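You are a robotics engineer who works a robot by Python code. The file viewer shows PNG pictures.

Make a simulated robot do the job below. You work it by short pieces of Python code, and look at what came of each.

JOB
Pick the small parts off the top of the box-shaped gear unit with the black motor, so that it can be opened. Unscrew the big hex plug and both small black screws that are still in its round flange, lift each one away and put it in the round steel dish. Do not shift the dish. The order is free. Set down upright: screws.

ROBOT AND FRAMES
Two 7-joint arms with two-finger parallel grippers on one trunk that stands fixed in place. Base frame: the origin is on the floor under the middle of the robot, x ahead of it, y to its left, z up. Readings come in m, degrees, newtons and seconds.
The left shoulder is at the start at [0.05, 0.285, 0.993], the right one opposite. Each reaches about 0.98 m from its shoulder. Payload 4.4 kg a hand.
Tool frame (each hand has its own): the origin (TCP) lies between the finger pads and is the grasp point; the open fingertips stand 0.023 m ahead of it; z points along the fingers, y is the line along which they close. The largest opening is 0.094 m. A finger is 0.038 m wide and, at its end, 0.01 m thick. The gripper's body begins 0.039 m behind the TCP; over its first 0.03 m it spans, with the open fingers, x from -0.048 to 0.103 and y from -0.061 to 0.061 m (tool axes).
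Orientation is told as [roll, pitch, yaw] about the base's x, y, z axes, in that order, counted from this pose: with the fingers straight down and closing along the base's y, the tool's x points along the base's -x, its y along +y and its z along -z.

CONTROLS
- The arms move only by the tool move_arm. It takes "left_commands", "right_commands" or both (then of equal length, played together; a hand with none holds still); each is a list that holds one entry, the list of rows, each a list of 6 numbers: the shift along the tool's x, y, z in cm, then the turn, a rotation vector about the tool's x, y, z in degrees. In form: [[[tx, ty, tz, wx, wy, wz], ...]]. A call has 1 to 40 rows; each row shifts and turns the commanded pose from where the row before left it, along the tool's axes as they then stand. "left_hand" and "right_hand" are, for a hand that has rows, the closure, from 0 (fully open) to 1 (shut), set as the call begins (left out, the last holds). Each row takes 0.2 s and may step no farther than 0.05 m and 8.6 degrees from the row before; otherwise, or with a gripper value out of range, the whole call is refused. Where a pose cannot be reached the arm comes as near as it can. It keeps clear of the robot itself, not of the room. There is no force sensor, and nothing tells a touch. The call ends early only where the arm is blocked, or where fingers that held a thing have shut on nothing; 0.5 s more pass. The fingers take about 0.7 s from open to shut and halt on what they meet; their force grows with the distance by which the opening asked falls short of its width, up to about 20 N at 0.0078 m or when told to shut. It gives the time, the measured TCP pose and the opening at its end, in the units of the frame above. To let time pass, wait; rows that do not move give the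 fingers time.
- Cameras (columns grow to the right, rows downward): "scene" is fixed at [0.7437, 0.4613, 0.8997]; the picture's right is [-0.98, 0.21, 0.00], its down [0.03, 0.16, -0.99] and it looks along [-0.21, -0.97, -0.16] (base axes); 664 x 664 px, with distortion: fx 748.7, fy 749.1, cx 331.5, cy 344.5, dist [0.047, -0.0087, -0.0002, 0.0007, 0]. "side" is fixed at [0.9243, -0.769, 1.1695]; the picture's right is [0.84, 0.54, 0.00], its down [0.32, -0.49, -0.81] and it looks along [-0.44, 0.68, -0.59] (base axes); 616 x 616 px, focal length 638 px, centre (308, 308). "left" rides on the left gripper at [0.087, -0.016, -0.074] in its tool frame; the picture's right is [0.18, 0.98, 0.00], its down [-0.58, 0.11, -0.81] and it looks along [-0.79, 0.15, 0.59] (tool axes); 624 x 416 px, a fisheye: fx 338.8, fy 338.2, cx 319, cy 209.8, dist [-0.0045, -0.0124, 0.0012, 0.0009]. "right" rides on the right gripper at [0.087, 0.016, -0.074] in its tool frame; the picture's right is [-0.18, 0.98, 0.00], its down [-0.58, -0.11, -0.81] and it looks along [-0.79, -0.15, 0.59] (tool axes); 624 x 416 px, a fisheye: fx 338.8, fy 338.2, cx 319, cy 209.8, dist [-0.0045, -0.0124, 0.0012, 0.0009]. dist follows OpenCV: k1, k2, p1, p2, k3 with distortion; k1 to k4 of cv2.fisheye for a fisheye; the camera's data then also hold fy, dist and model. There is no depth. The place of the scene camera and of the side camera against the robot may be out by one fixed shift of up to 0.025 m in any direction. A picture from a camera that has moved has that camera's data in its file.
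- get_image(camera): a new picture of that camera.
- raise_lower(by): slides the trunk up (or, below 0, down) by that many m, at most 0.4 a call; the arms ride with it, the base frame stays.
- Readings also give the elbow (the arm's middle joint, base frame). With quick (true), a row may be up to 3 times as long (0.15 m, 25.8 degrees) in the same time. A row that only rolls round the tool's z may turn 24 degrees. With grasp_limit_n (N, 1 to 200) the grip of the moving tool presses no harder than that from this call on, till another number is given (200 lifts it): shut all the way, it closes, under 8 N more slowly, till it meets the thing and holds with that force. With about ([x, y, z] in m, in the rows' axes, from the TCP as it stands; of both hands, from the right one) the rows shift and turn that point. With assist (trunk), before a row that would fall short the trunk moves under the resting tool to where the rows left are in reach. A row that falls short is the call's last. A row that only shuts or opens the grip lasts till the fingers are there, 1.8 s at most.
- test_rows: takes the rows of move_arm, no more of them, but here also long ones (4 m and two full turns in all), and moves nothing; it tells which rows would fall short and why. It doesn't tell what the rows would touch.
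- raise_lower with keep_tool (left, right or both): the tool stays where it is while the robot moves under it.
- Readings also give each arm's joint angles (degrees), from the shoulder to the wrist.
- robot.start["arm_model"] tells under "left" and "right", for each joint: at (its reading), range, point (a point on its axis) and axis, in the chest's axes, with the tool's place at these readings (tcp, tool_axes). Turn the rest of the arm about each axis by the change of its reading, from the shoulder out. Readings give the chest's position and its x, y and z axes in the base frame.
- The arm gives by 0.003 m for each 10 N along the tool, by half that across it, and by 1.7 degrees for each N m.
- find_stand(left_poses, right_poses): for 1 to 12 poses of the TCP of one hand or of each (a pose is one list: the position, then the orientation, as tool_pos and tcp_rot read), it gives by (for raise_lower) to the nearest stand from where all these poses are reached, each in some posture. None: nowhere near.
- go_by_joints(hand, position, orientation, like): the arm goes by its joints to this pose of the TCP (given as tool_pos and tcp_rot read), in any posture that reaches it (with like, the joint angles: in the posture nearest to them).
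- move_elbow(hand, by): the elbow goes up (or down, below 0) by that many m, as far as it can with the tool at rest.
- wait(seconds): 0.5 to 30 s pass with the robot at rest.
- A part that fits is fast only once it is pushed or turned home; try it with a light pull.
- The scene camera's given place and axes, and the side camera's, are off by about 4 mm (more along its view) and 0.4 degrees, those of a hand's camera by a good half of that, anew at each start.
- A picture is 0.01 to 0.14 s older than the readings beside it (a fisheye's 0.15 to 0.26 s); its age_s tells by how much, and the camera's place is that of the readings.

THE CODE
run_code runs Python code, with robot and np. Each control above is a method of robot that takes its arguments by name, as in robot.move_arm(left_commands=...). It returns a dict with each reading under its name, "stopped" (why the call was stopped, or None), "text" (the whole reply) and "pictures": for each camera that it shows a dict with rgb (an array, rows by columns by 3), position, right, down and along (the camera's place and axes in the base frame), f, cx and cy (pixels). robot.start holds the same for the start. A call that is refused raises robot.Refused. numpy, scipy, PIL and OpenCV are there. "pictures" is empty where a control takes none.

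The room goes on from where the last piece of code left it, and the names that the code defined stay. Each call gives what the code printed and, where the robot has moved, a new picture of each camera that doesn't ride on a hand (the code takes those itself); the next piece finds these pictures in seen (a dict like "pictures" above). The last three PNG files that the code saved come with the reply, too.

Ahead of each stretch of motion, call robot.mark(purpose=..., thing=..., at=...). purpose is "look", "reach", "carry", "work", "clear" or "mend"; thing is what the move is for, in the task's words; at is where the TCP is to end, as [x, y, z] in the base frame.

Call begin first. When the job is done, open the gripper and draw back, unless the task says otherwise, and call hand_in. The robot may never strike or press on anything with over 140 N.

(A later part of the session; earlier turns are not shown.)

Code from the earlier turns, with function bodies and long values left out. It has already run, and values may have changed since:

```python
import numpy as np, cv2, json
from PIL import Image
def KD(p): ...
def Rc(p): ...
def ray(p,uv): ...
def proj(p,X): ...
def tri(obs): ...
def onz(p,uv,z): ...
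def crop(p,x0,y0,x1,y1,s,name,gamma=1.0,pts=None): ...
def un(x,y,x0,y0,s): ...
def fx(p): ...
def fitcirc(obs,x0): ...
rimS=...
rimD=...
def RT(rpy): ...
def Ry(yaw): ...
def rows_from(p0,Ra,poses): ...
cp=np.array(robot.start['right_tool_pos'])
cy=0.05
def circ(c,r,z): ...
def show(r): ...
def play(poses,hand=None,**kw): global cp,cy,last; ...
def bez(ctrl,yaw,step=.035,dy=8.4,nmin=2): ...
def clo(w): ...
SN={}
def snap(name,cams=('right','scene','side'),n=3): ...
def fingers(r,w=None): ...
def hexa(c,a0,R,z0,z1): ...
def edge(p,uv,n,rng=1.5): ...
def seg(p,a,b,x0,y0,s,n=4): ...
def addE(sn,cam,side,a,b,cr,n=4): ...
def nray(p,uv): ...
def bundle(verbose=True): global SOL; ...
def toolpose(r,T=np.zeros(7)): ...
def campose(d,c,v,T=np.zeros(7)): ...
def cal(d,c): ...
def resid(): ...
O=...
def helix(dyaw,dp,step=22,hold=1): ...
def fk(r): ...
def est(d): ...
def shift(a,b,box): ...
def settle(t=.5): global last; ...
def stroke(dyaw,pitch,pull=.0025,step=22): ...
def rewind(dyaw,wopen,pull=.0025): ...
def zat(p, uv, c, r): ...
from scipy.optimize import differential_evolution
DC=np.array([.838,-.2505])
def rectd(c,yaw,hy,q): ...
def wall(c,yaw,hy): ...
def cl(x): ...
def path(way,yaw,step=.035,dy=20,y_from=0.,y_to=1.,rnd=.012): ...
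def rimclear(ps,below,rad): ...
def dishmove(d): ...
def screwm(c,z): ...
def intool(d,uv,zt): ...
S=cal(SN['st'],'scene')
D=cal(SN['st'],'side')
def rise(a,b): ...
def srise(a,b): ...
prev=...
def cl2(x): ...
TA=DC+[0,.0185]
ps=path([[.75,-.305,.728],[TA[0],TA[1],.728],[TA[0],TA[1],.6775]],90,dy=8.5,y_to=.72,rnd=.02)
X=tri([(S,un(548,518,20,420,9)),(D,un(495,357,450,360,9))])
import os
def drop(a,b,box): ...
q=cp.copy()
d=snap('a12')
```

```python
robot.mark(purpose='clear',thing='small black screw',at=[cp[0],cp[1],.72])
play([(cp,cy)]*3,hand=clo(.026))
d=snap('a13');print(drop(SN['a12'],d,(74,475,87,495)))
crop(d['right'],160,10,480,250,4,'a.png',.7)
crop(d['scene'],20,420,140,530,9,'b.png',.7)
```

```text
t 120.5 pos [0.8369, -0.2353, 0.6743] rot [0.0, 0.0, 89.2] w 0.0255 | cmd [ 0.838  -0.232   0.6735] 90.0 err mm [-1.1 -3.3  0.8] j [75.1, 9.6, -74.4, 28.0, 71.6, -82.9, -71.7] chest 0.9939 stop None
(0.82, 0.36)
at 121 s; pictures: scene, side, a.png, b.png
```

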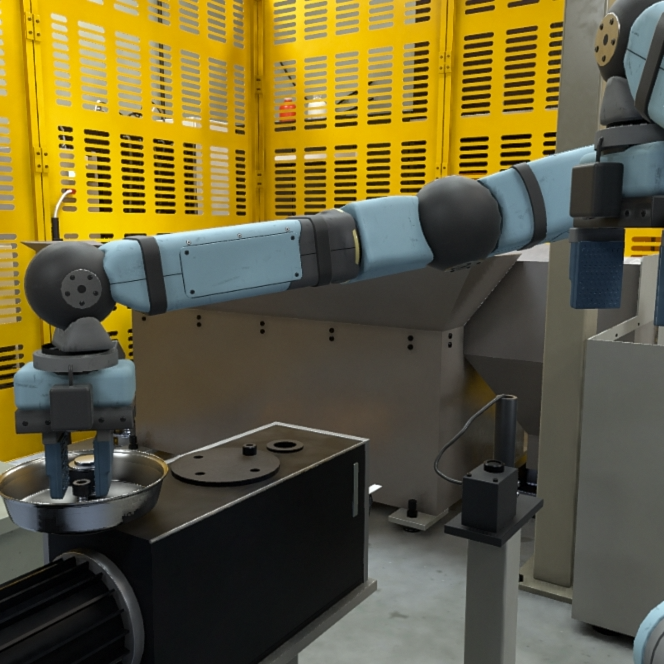

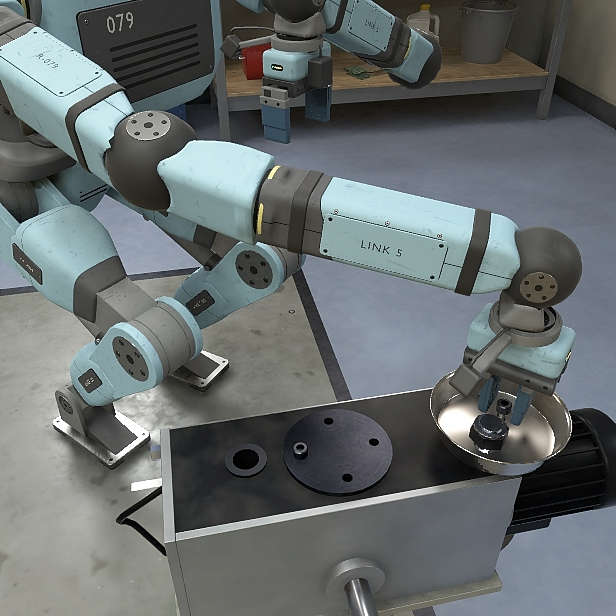

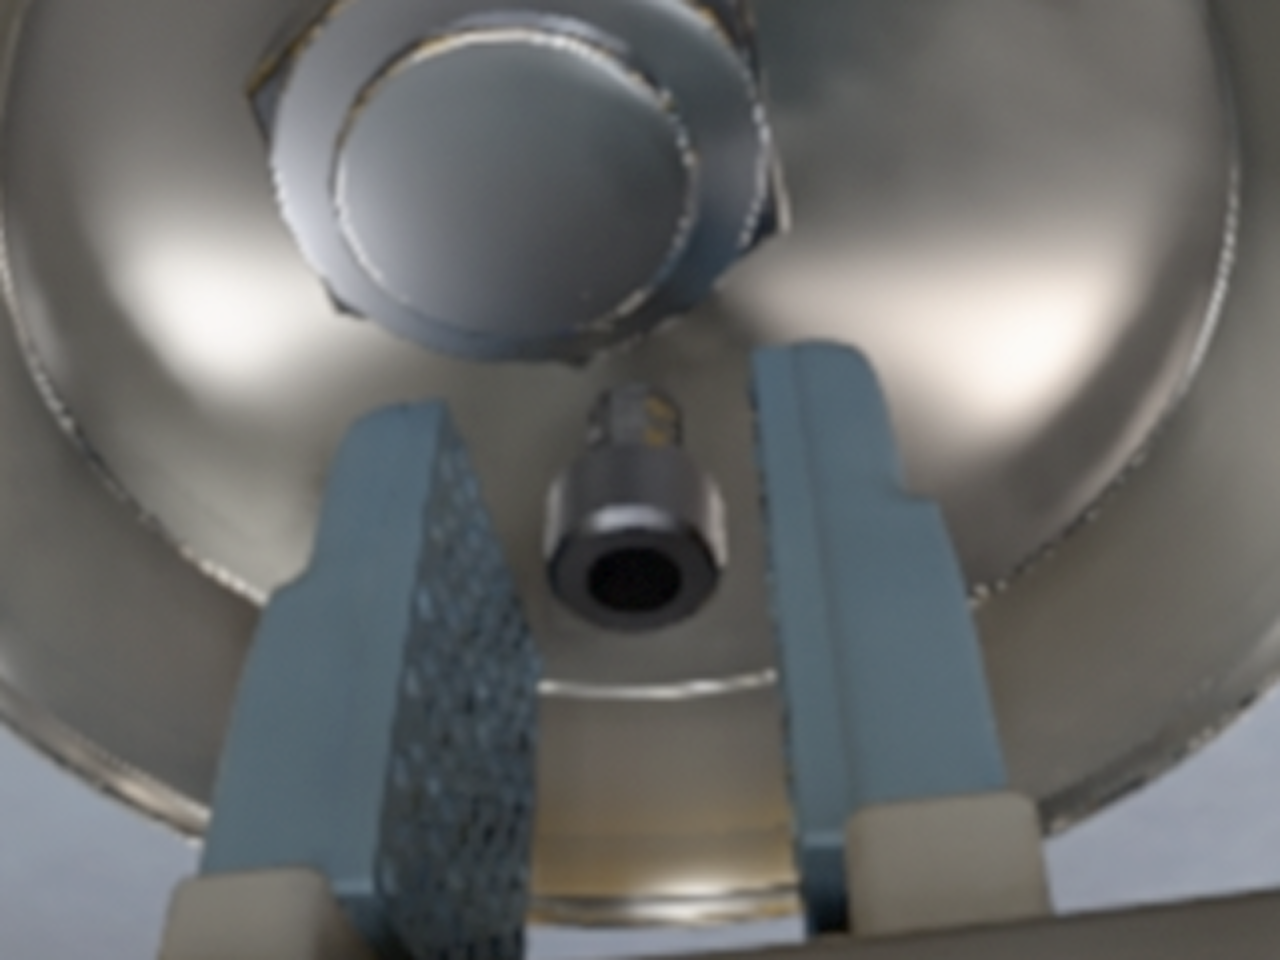

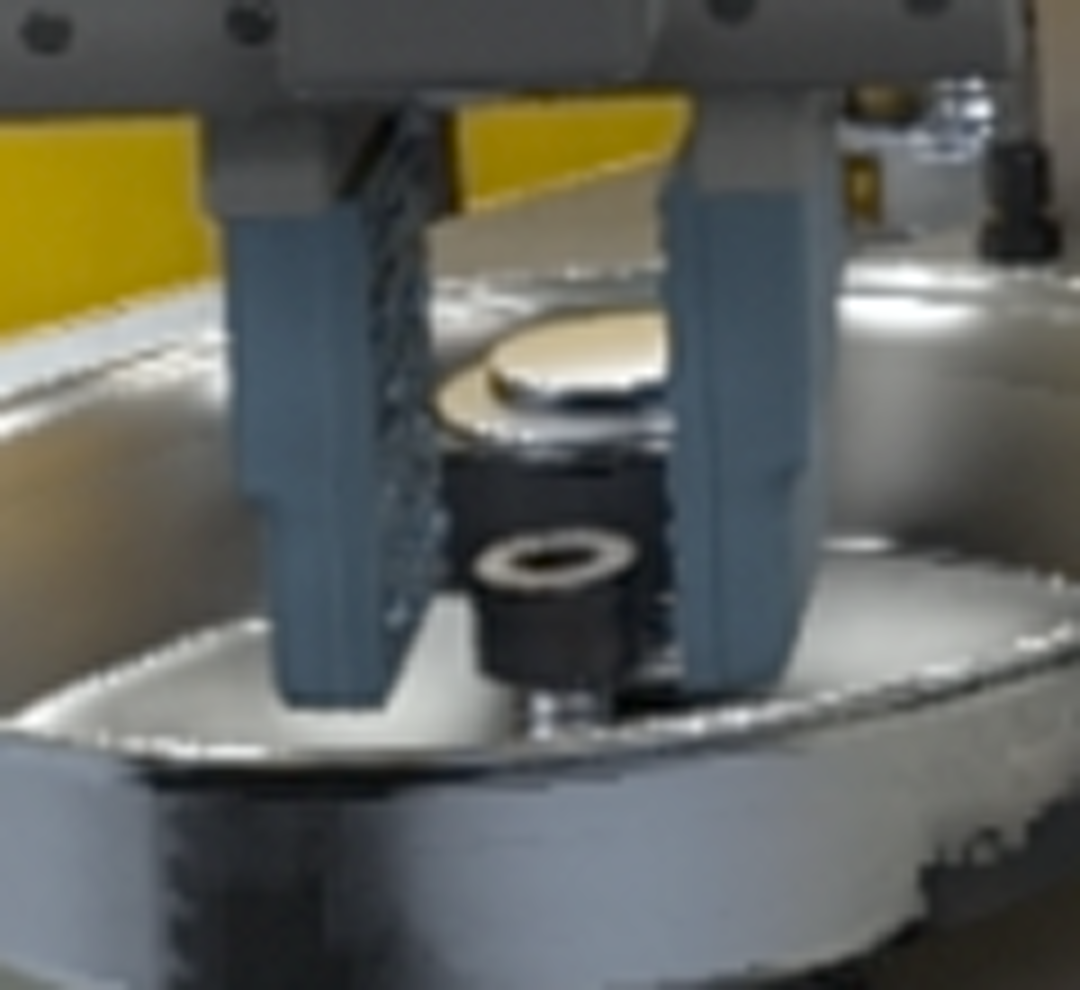

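```python
S1=np.array([.6728,-.3927])
ps=path([[cp[0],cp[1],.72],[.74,-.33,.716],[S1[0],S1[1],.70],[S1[0],S1[1],.654]],-135,dy=22,y_from=.27,y_to=.88,rnd=.018,step=.03)
print(len(ps),rimclear(ps,.023,.033),[(q.round(3).tolist(),round(y)) for q,y in ps[:9]])
full=ps+[(ps[-1][0],y) for y in np.arange(-105,196,30)]
t=robot.test_rows(right_commands=[rows_from(cp,Ry(cy),[(q,Ry(y)) for q,y in full])])['text'];print(t)
assert 'every row' in t and rimclear(ps,.023,.033)>.012
robot.mark(purpose='reach',thing='second small black screw',at=[S1[0],S1[1],.651])
play(ps+[ps[-1]]*2,quick=True)
d=snap('b0');print(est(d))
M=np.vstack([fingers(d['r']),screwm(SOL['s1'],.6361)])
crop(d['right'],190,30,450,230,5,'a.png',.6,proj(cal(d,'right'),M))
crop(d['scene'],195,395,305,485,10,'b.png',.6,proj(S,M))
crop(d['side'],250,395,350,495,10,'c.png',.6,proj(D,M))
```

```text
21 0.03145669407724594 [([0.838, -0.232, 0.679], 90), ([0.838, -0.232, 0.687], 90), ([0.838, -0.232, 0.699], 90), ([0.837, -0.233, 0.71], 90), ([0.831, -0.239, 0.718], 90), ([0.82, -0.25, 0.719], 86), ([0.807, -0.263, 0.719], 73), ([0.793, -0.277, 0.718], 58), ([0.779, -0.291, 0.718], 40)]
every row is in reach
t 125.2 pos [0.6716, -0.3932, 0.6552] rot [-0.1, -0.2, -135.8] w 0.0255 | cmd [ 0.6728 -0.3927  0.654 ] -135.0 err mm [-1.2 -0.5  1.2] j [52.4, 43.2, -54.0, 79.6, 62.6, -92.7, 163.1] chest 0.9937 stop None
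(array([ 0.6716, -0.3932,  0.6552]), array([ 0.6714, -0.3925,  0.6543]), array([ 0.6721, -0.3937,  0.6565]))
at 125 s; pictures: scene, side, a.png, b.png, c.png
```

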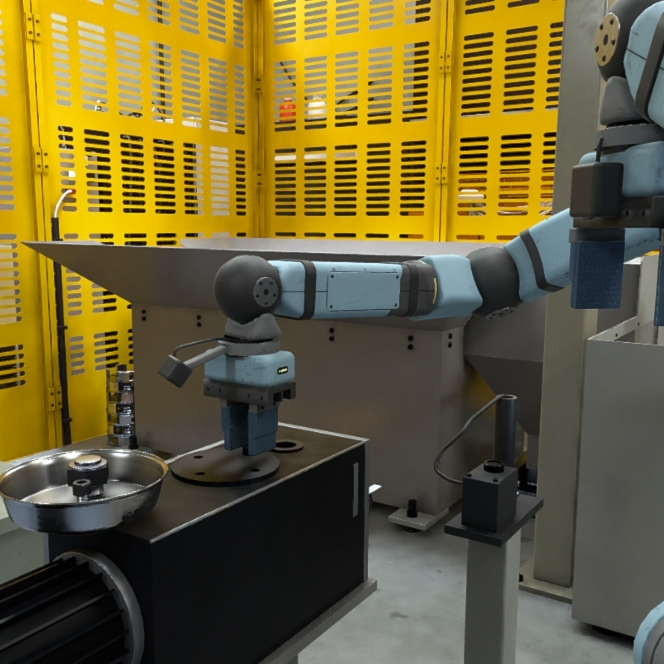

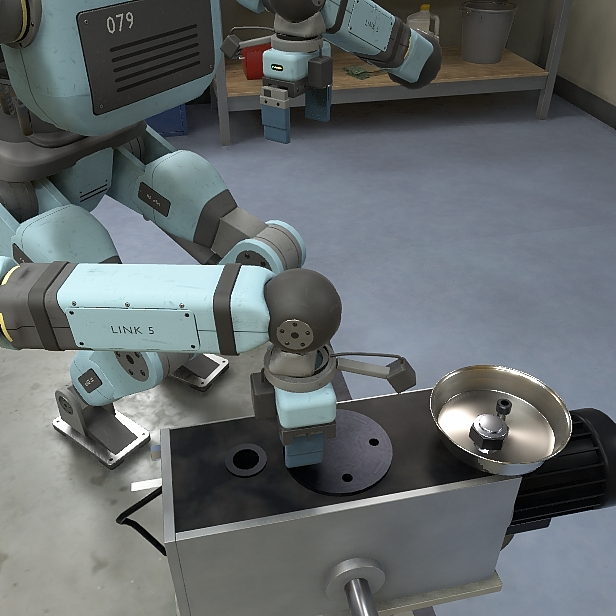

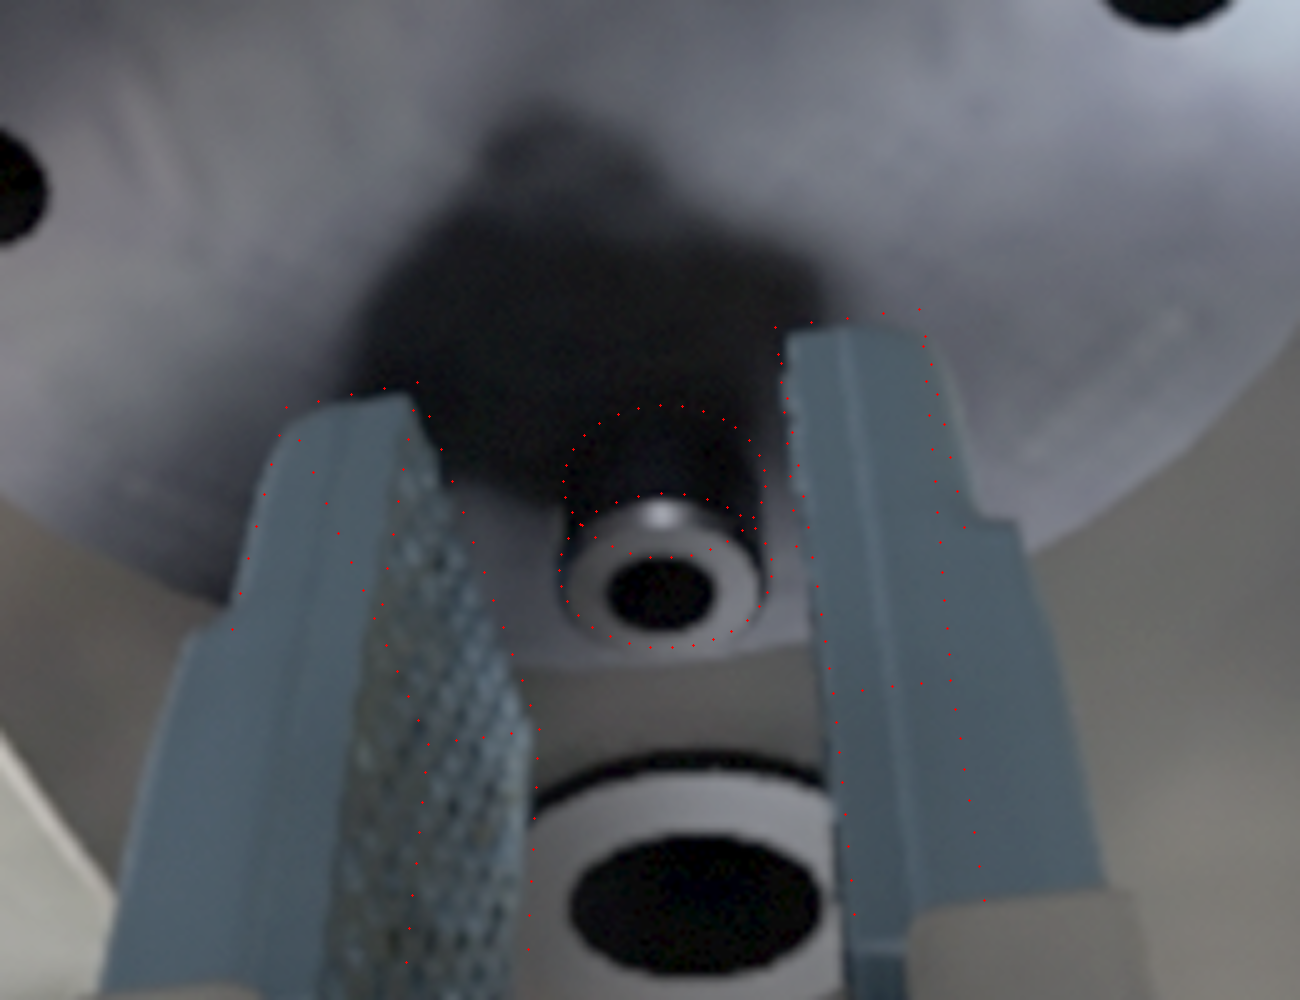

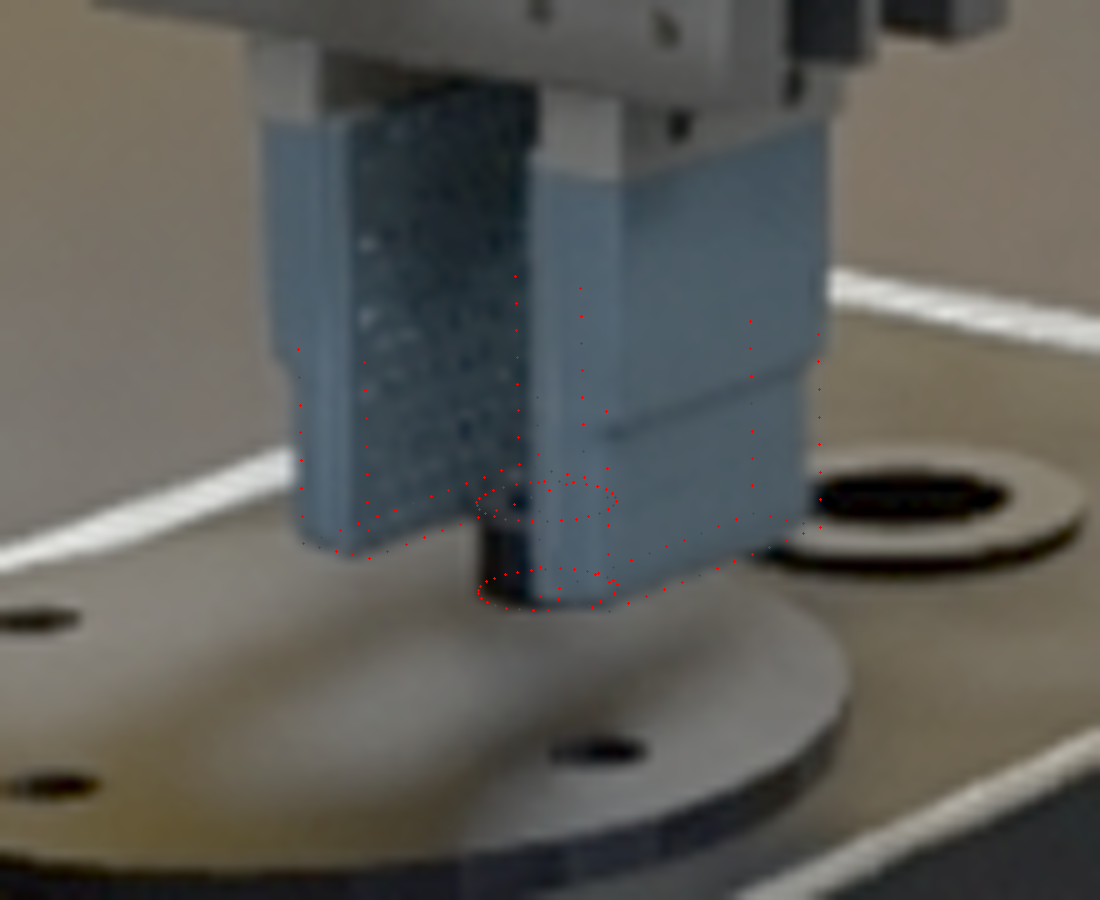

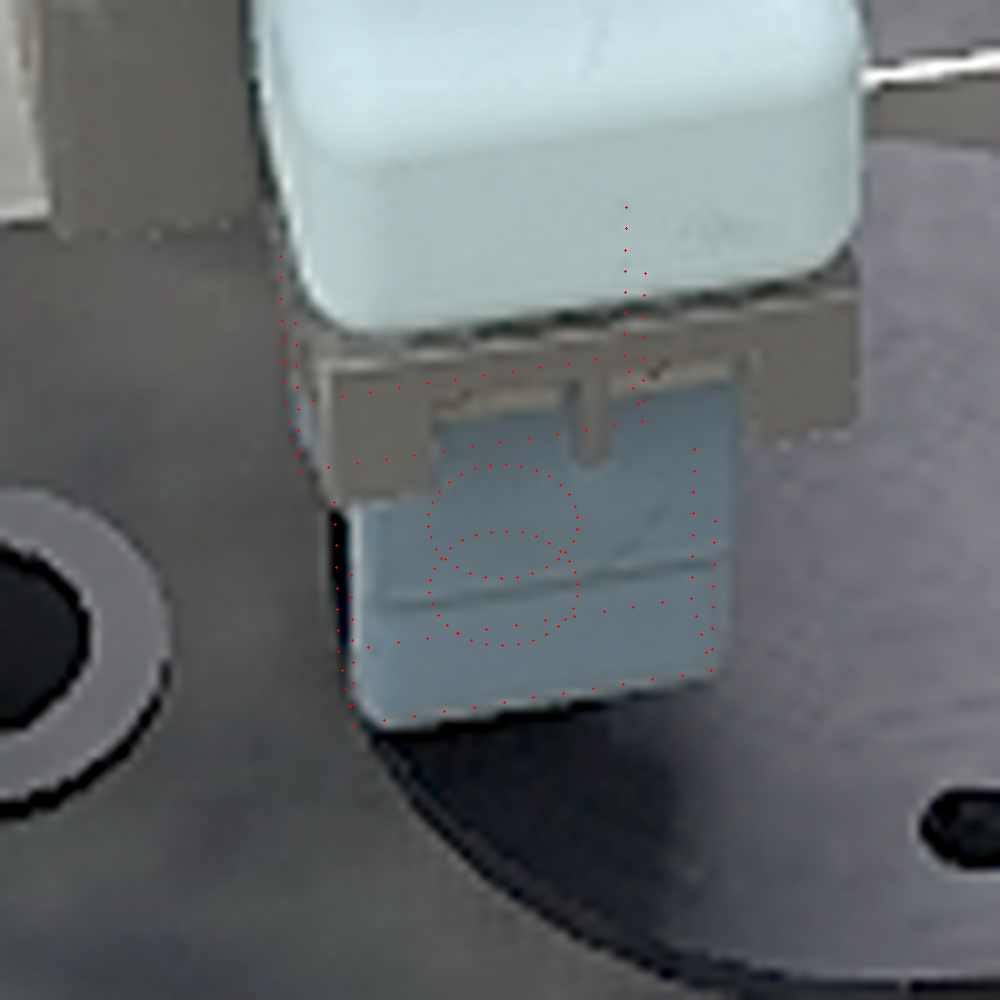

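```python
cr=(195,395,10)
addE('b0','scene',1,(292,390),(293,430),cr,2);addE('b0','scene',1,(385,545),(455,520),cr,3)
addE('b0','scene',-1,(805,390),(805,440),cr,3);addE('b0','scene',-1,(640,595),(740,555),cr,4)
cr=(250,395,10)
addE('b0','side',1,(350,540),(351,640),cr);addE('b0','side',1,(729,580),(728,650),cr,3);addE('b0','side',1,(420,724),(680,687),cr,5)
O.append(('b0','right','s1',un(660,593,190,30,5),.5))
bundle();resid();p,Q=toolpose(d['r'],SOL['Tb0']);print(SOL['Tb0'],'screw in tool',1000*Q.T@(SOL['s1']-p),'world',1000*(SOL['s1']-p))
for zt in (.018,.0185,.019): print((1000*intool(d,un(660,593,190,30,5),zt)).round(2))
```

```text
sh [ 0.009  -0.0135 -0.0118] +- [2.95 3.75 3.28]
scene [-0.0004 -0.0003  0.0041  0.0034 -0.0033 -0.0036] +- [2.66 2.67 4.07 3.08 2.82 3.18]
side [ 0.0007  0.      0.0025 -0.0001  0.0006  0.0003] +- [2.67 2.71 3.73 4.13 3.48 3.14]
left [ 0.0005  0.0009  0.0036 -0.0011  0.002  -0.001 ] +- [1.69 1.46 2.3  2.95 2.98 2.93]
right [-0.      0.0014 -0.0002 -0.004   0.0004 -0.0011] +- [0.26 0.41 0.66 1.88 1.76 2.39]
fg [0.0017 0.0191 0.0105 0.023  0.0003] +- [0.44 0.15 0.23 0.3  0.16]
plug [ 0.6264 -0.4306  0.6464] +- [0.42 0.34 0.48]
s1 [ 0.6728 -0.3942  0.6365] +- [0.36 0.3  0.47]
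s2 [ 0.7314 -0.3361  0.6363] +- [0.34 0.33 0.48]
h1 [ 0.7315 -0.3944  0.6255] +- [0.38 0.43 0.51]
h2 [ 0.6729 -0.3361  0.6254] +- [0.37 0.44 0.5 ]
rp [0.0118] +- [0.12]
[(np.float64(0.37), np.float64(1.0)), (np.float64(0.34), np.float64(0.7)), (np.float64(0.45), np.float64(1.9)), (np.float64(0.57), np.float64(2.7))]
a0 right s2 [-0.4   0.89]
b0 right s1 [ 0.81 -2.21]
[ 7.43920129e-04  1.17081258e-04 -3.59354269e-04  1.16311766e-04
 -1.69917298e-04  5.50990376e-05 -1.89979213e-05] screw in tool [-0.43945695  1.16050295 18.38174961] world [  0.42882716  -1.15792409 -18.38216329]
[-0.21  1.21 18.  ]
[-0.68  1.13 18.5 ]
[-1.14  1.05 19.  ]
at 125 s; pictures: none, as the robot has not moved
```

```python
q=cp+[.0005,-.0011,-.0041]
play([((cp+q)/2,cy),(q,cy)])
play([(cp,cy)],hand=1.0)
d=snap('b1');print(est(d),shift(SN['a1']['right'],d['right'],(302,135,334,170)))
assert .0135<last['right_grip_width']<.0175
robot.mark(purpose='work',thing='second small black screw',at=[cp[0],cp[1],.662])
stroke(330,.0015,pull=.0025)
d=snap('b2');print(est(d))
crop(d['right'],240,70,400,200,6,'b.png',.6)
crop(d['scene'],195,395,305,485,10,'c.png',.6)
```

```text
t 125.9 pos [0.6716, -0.3949, 0.6504] rot [-0.2, -0.2, -135.8] w 0.0255 | cmd [ 0.6733 -0.3938  0.6499] -135.0 err mm [-1.7 -1.1  0.5] j [52.2, 43.0, -54.1, 79.1, 62.5, -92.3, 162.7] chest 0.9937 stop None
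t 126.7 pos [0.6717, -0.3949, 0.6505] rot [-0.2, -0.2, -135.8] w 0.0146 | cmd [ 0.6733 -0.3938  0.6499] -135.0 err mm [-1.6 -1.1  0.6] j [52.2, 43.0, -54.1, 79.1, 62.5, -92.3, 162.7] chest 0.9937 stop None
(array([ 0.6717, -0.3949,  0.6505]), array([ 0.6725, -0.394 ,  0.6511]), array([ 0.6728, -0.3939,  0.6518])) (array([-0.18823242,  1.9865723 ], dtype=float32), 0.9435638426300991)
t 130.6 pos [0.6731, -0.3941, 0.6506] rot [-0.1, 0.1, -165.3] w 0.0145 | cmd [ 0.6733 -0.3938  0.6538] 195.0 err mm [-0.2 -0.3 -3.2] j [68.5, 47.9, -81.3, 79.4, 77.2, -80.0, -163.2] chest 0.9936 stop None
(array([ 0.6731, -0.3941,  0.6506]), array([ 0.6735, -0.3941,  0.6508]), array([ 0.6727, -0.3943,  0.6531]))
at 131 s; pictures: scene, side, b.png, c.png
```

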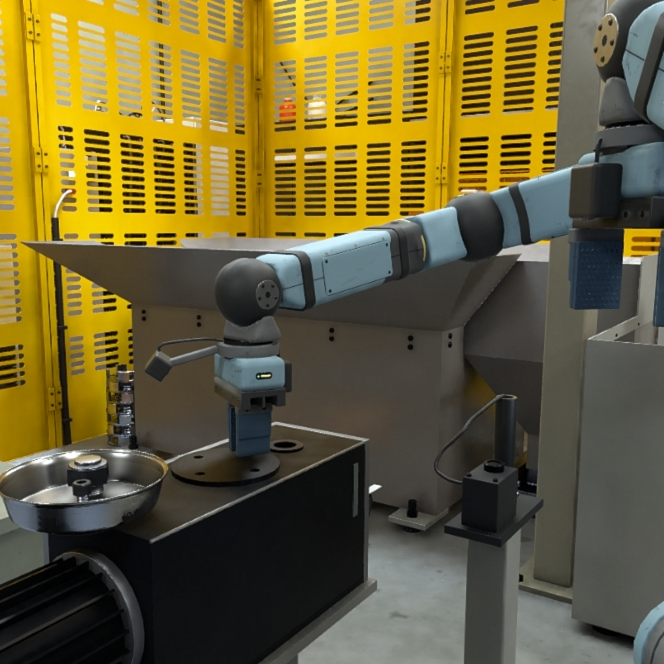

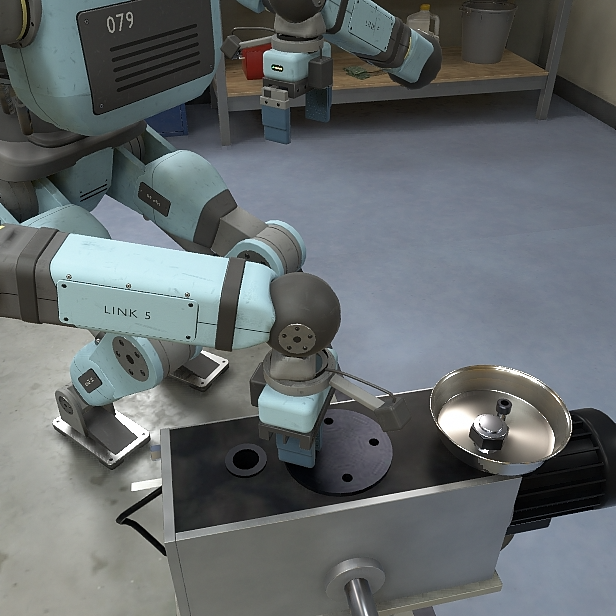

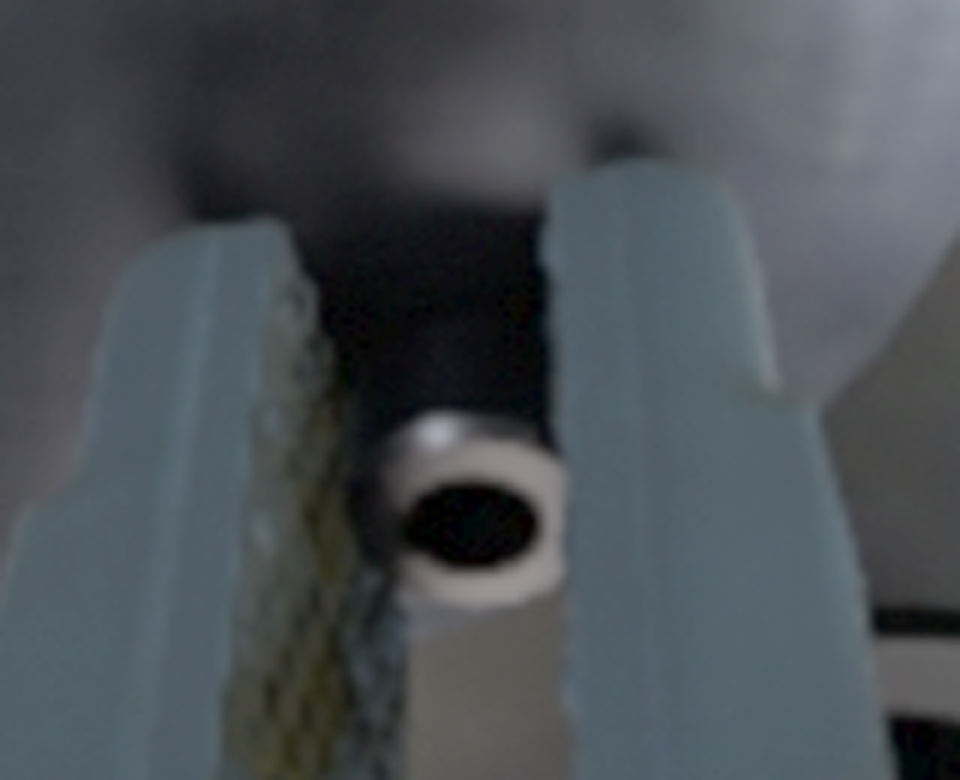

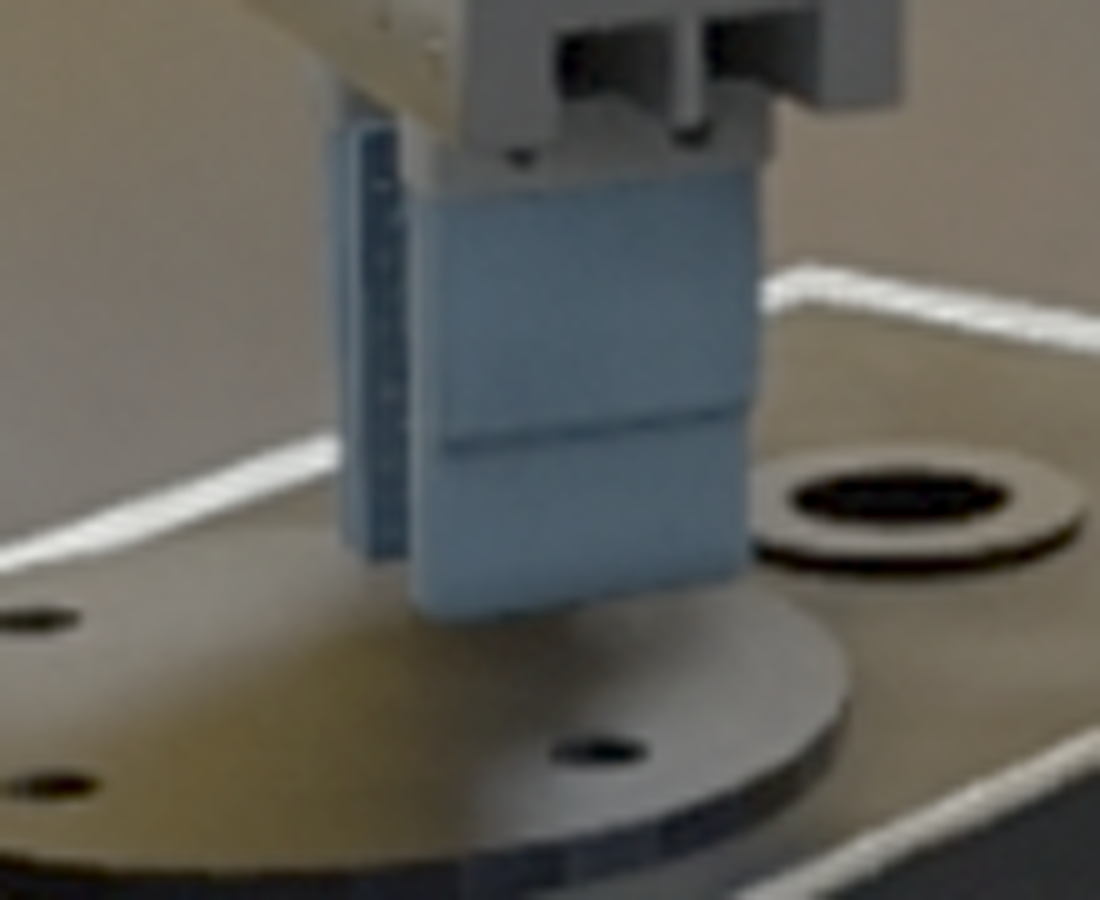

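```python
prev=SN['b2']
for i in range(7):
    rewind(330,.026,pull=.0025)
    if abs(last['right_grip_width']-.015)>.001 or last['stopped']: break
    stroke(330,.0015,pull=.0025)
    d=snap('b3_%d'%i);z=srise(prev,d);prev=d
    if z>2.1 or z<.6 or last['stopped']: break
print(est(d))
crop(d['right'],240,70,400,200,6,'b.png',.6)
crop(d['scene'],195,395,305,485,10,'c.png',.6)
```

```text
t 131.5 pos [0.6729, -0.3945, 0.6523] rot [-0.1, 0.1, -165.7] w 0.0256 | cmd [ 0.6733 -0.3938  0.6513] 195.0 err mm [-0.4 -0.7  1. ] j [68.4, 47.9, -81.2, 79.4, 77.2, -80.0, -162.8] chest 0.9946 stop None
t 135.2 pos [0.673, -0.3948, 0.652] rot [0.1, 0.0, -135.8] w 0.0256 | cmd [ 0.6733 -0.3938  0.6513] -135.0 err mm [-0.3 -1.   0.7] j [52.6, 43.3, -54.8, 79.4, 62.7, -91.9, 163.0] chest 0.9941 stop None
t 135.7 pos [0.673, -0.3947, 0.6522] rot [0.1, 0.0, -135.8] w 0.0145 | cmd [ 0.6733 -0.3938  0.6513] -135.0 err mm [-0.3 -0.9  0.9] j [52.6, 43.3, -54.7, 79.4, 62.7, -92.0, 163.0] chest 0.9941 stop None
t 139.6 pos [0.6721, -0.395, 0.6543] rot [0.0, 0.2, -165.4] w 0.0146 | cmd [ 0.6733 -0.3938  0.6552] 195.0 err mm [-1.2 -1.2 -0.9] j [68.7, 48.0, -81.3, 79.6, 77.1, -80.3, -162.9] chest 0.9933 stop None
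hand rise 1.8 in hand px [ 0.02 -1.28] screw rise 1.16
t 140.3 pos [0.6724, -0.3932, 0.6541] rot [0.2, 0.1, -165.7] w 0.0257 | cmd [ 0.6733 -0.3938  0.6527] 195.0 err mm [-0.9  0.6  1.4] j [68.6, 48.0, -81.2, 79.7, 77.1, -80.3, -162.5] chest 0.9933 stop None
t 143.9 pos [0.6727, -0.3931, 0.6538] rot [0.0, 0.3, -135.8] w 0.0257 | cmd [ 0.6733 -0.3938  0.6527] -135.0 err mm [-0.6  0.7  1.1] j [52.9, 43.6, -55.2, 79.7, 63.2, -91.6, 163.3] chest 0.9932 stop None
t 144.6 pos [0.6735, -0.3941, 0.6541] rot [-0.2, -0.1, -135.9] w 0.0147 | cmd [ 0.6733 -0.3938  0.6527] -135.0 err mm [ 0.2 -0.3  1.4] j [53.0, 43.5, -55.2, 79.3, 63.4, -92.0, 163.1] chest 0.9932 stop None
t 148.5 pos [0.673, -0.3939, 0.6549] rot [0.2, -0.3, -165.8] w 0.0149 | cmd [ 0.6733 -0.3938  0.6565] 195.0 err mm [-0.3 -0.1 -1.6] j [68.7, 47.8, -81.2, 79.5, 77.1, -80.8, -162.7] chest 0.9935 stop None
hand rise 0.82 in hand px [-0.17  0.4 ] screw rise 1.02
t 149.2 pos [0.6729, -0.3927, 0.656] rot [0.0, -0.2, -165.7] w 0.0254 | cmd [ 0.6733 -0.3938  0.654 ] 195.0 err mm [-0.4  1.1  2. ] j [68.7, 47.7, -81.0, 79.4, 77.3, -80.8, -162.6] chest 0.9936 stop None
t 152.8 pos [0.674, -0.3933, 0.6553] rot [-0.2, 0.1, -136.0] w 0.0254 | cmd [ 0.6733 -0.3938  0.654 ] -135.0 err mm [0.7 0.5 1.3] j [52.7, 43.4, -54.4, 79.5, 63.1, -92.3, 163.2] chest 0.9936 stop None
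t 153.6 pos [0.6741, -0.3934, 0.6552] rot [-0.2, 0.1, -136.0] w 0.0148 | cmd [ 0.6733 -0.3938  0.654 ] -135.0 err mm [0.8 0.4 1.2] j [52.7, 43.4, -54.4, 79.5, 63.1, -92.3, 163.2] chest 0.9936 stop None
t 157.5 pos [0.6722, -0.3944, 0.6577] rot [0.1, -0.1, -165.8] w 0.0147 | cmd [ 0.6733 -0.3938  0.6579] 195.0 err mm [-1.1 -0.6 -0.2] j [68.4, 47.9, -80.4, 79.7, 76.8, -81.2, -162.7] chest 0.9936 stop None
hand rise 2.48 in hand px [-0.04 -2.35] screw rise 1.3
t 158.4 pos [0.6726, -0.3934, 0.6564] rot [0.1, -0.2, -165.7] w 0.0257 | cmd [ 0.6733 -0.3938  0.6554] 195.0 err mm [-0.7  0.4  1. ] j [68.3, 47.8, -80.3, 79.6, 76.8, -81.1, -162.7] chest 0.9937 stop None
t 162.0 pos [0.673, -0.3934, 0.6562] rot [-0.1, 0.0, -136.1] w 0.0257 | cmd [ 0.6733 -0.3938  0.6554] -135.0 err mm [-0.3  0.4  0.8] j [53.4, 43.6, -55.7, 79.5, 63.6, -91.9, 163.6] chest 0.9936 stop None
t 162.8 pos [0.6724, -0.3937, 0.6557] rot [0.0, 0.0, -136.0] w 0.015 | cmd [ 0.6733 -0.3938  0.6554] -135.0 err mm [-0.9  0.1  0.3] j [53.5, 43.6, -55.7, 79.5, 63.6, -91.9, 163.5] chest 0.9936 stop None
t 166.7 pos [0.6736, -0.3949, 0.6583] rot [0.3, 0.1, -165.9] w 0.015 | cmd [ 0.6733 -0.3938  0.6593] 195.0 err mm [ 0.3 -1.1 -1. ] j [68.7, 48.1, -80.8, 79.9, 76.8, -80.9, -162.3] chest 0.9922 stop None
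hand rise 0.88 in hand px [0.21 2.12] screw rise 1.94
t 167.5 pos [0.6717, -0.3932, 0.6584] rot [0.2, 0.0, -166.0] w 0.0261 | cmd [ 0.6733 -0.3938  0.6568] 195.0 err mm [-1.6  0.6  1.6] j [68.6, 48.0, -80.7, 79.8, 77.0, -81.1, -162.2] chest 0.9921 stop None
t 171.1 pos [0.6715, -0.393, 0.6581] rot [0.0, 0.0, -136.2] w 0.0261 | cmd [ 0.6733 -0.3938  0.6568] -135.0 err mm [-1.8  0.8  1.3] j [53.5, 43.8, -55.6, 79.8, 63.7, -92.1, 163.9] chest 0.9922 stop None
t 171.6 pos [0.6719, -0.3935, 0.6582] rot [0.1, -0.1, -136.3] w 0.015 | cmd [ 0.6733 -0.3938  0.6568] -135.0 err mm [-1.4  0.3  1.4] j [53.5, 43.8, -55.6, 79.8, 63.6, -92.1, 164.0] chest 0.9922 stop None
t 175.6 pos [0.6737, -0.396, 0.6597] rot [0.2, -0.1, -166.1] w 0.015 | cmd [ 0.6733 -0.3938  0.6607] 195.0 err mm [ 0.4 -2.2 -1. ] j [69.2, 48.1, -81.3, 79.9, 77.4, -80.8, -162.2] chest 0.9923 stop None
hand rise 1.45 in hand px [-0.26 -0.57] screw rise 1.17
t 176.6 pos [0.6717, -0.3942, 0.6598] rot [0.2, -0.1, -166.1] w 0.026 | cmd [ 0.6733 -0.3938  0.6582] 195.0 err mm [-1.6 -0.4  1.6] j [69.1, 48.1, -81.2, 79.8, 77.4, -80.8, -162.2] chest 0.9924 stop None
t 180.3 pos [0.6715, -0.3941, 0.6599] rot [-0.1, -0.1, -136.3] w 0.026 | cmd [ 0.6733 -0.3938  0.6582] -135.0 err mm [-1.8 -0.3  1.7] j [54.1, 44.0, -56.2, 79.9, 64.3, -92.0, 164.1] chest 0.9919 stop None
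t 180.8 pos [0.6717, -0.3944, 0.6599] rot [-0.1, -0.1, -136.3] w 0.0149 | cmd [ 0.6733 -0.3938  0.6582] -135.0 err mm [-1.6 -0.6  1.7] j [54.1, 44.0, -56.2, 79.8, 64.3, -92.0, 164.1] chest 0.9918 stop None
t 184.7 pos [0.6723, -0.3938, 0.6651] rot [-0.1, 0.0, -165.9] w 0.0149 | cmd [ 0.6733 -0.3938  0.662 ] 195.0 err mm [-1.  -0.   3.1] j [69.6, 48.3, -81.4, 80.2, 77.8, -81.1, -162.2] chest 0.9924 stop None
hand rise 5.13 in hand px [-0.1  -1.61] screw rise 4.33
(array([ 0.6723, -0.3938,  0.6651]), array([ 0.6728, -0.3926,  0.6636]), array([ 0.6723, -0.394 ,  0.6646]))
at 185 s; pictures: scene, side, b.png, c.png
```

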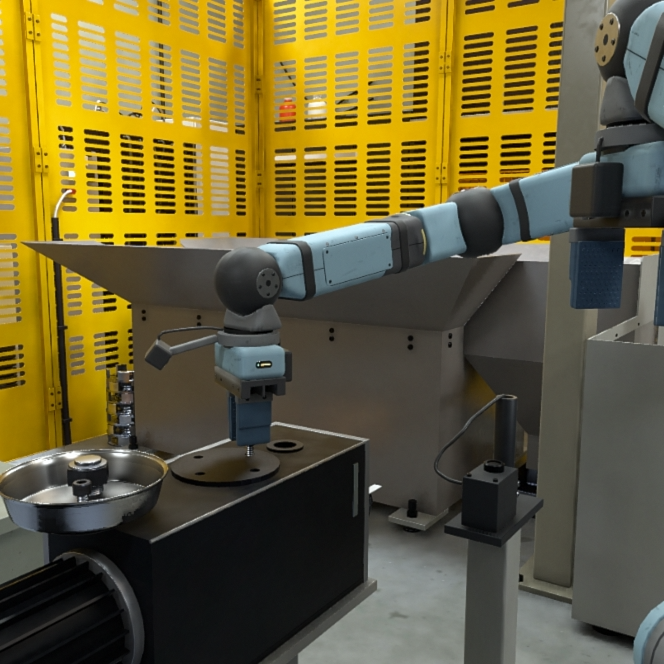

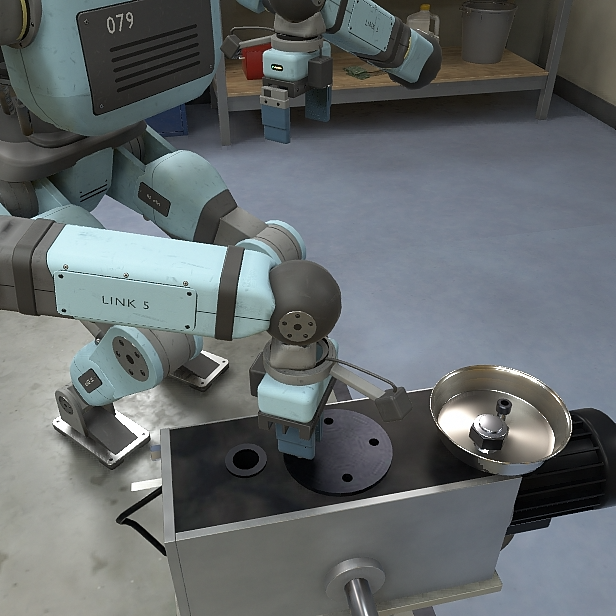

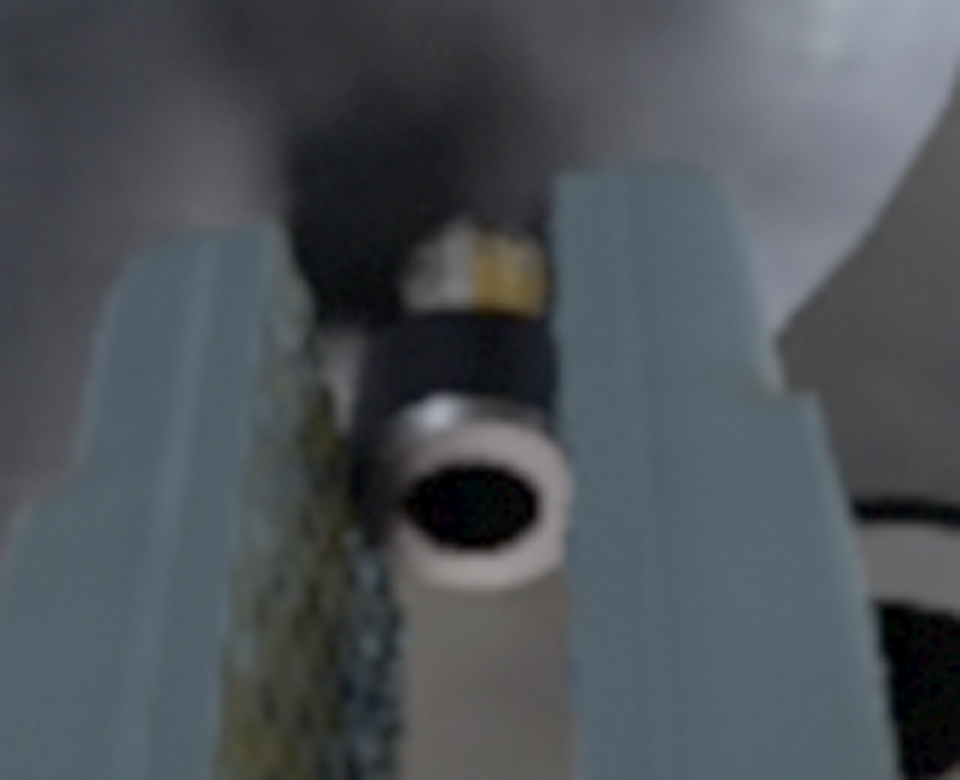

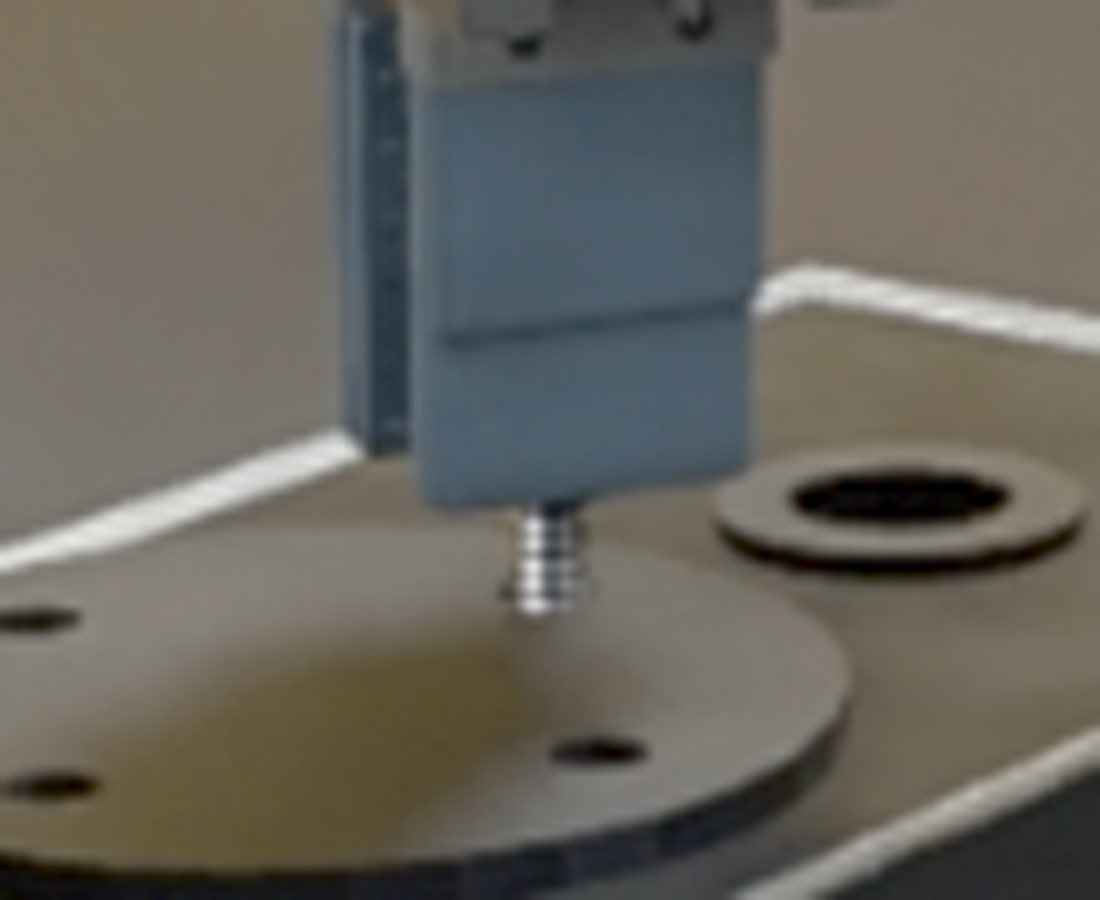

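```python
rim,_=fitcirc([(S,un(*u,0,420,6)) for u in rimS]+[(D,un(*u,415,350,6)) for u in rimD],[.83,-.25,.66,.07]);print(rim)
pp=1000*(np.array([.8375,-.2784])-rim[:2]);pa=1000*(np.array([.8383,-.2347])-rim[:2])
def cl3(x): return [wall(x[:2],x[2],23)+2,rectd(x[:2],x[2],23,pp)-20,rectd(x[:2],x[2],23,pa)-8]
r=differential_evolution(lambda x:-min(cl3(x)),[(-45,-5),(-30,30),(130,195)],seed=1,tol=1e-4);print(r.x.round(1),np.round(cl3(r.x),1))
assert min(cl3(r.x))>5
TBs=rim[:2]+r.x[:2]/1000;TB=TBs+[.0002,.0017];yb=float(r.x[2])+1
ps=path([[cp[0],cp[1],.70],[.735,-.32,.728],[TB[0],TB[1],.726],[TB[0],TB[1],.686]],yb,dy=8.5,y_from=.25,y_to=.8,rnd=.018,step=.024)
print(len(ps),rimclear(ps,.041,.008),[(q.round(3).tolist(),round(y)) for q,y in ps[:6]])
assert rimclear(ps,.041,.008)>.012
robot.mark(purpose='carry',thing='second small black screw',at=[TB[0],TB[1],.673])
play(ps+[ps[-1]]*2)
d=snap('b4');print(est(d))
crop(d['right'],130,0,510,280,3,'a.png',.7)
crop(d['scene'],50,410,170,520,9,'b.png',.7,proj(S,fingers(last)))
crop(d['side'],420,350,530,450,9,'c.png',.8,proj(D,fingers(last)))
```

```text
[ 0.8374 -0.2516  0.661   0.0755]
[-36.2  10.9 163.2] [6.7 6.7 6.7]
17 0.023706493207204415 [([0.673, -0.394, 0.668], 195), ([0.673, -0.394, 0.678], 195), ([0.674, -0.393, 0.691], 195), ([0.679, -0.387, 0.701], 195), ([0.69, -0.374, 0.708], 193), ([0.703, -0.359, 0.713], 190)]
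t 188.6 pos [0.804, -0.2422, 0.6881] rot [-0.1, 0.3, 163.0] w 0.0149 | cmd [ 0.8014 -0.239   0.686 ] 164.2 err mm [ 2.6 -3.2  2.1] j [75.1, 19.4, -79.2, 47.2, 75.7, -84.4, -135.8] chest 0.9921 stop None
(array([ 0.804 , -0.2422,  0.6881]), array([ 0.8039, -0.2413,  0.6867]), array([ 0.8038, -0.2418,  0.688 ]))
at 189 s; pictures: scene, side, a.png, b.png, c.png
```

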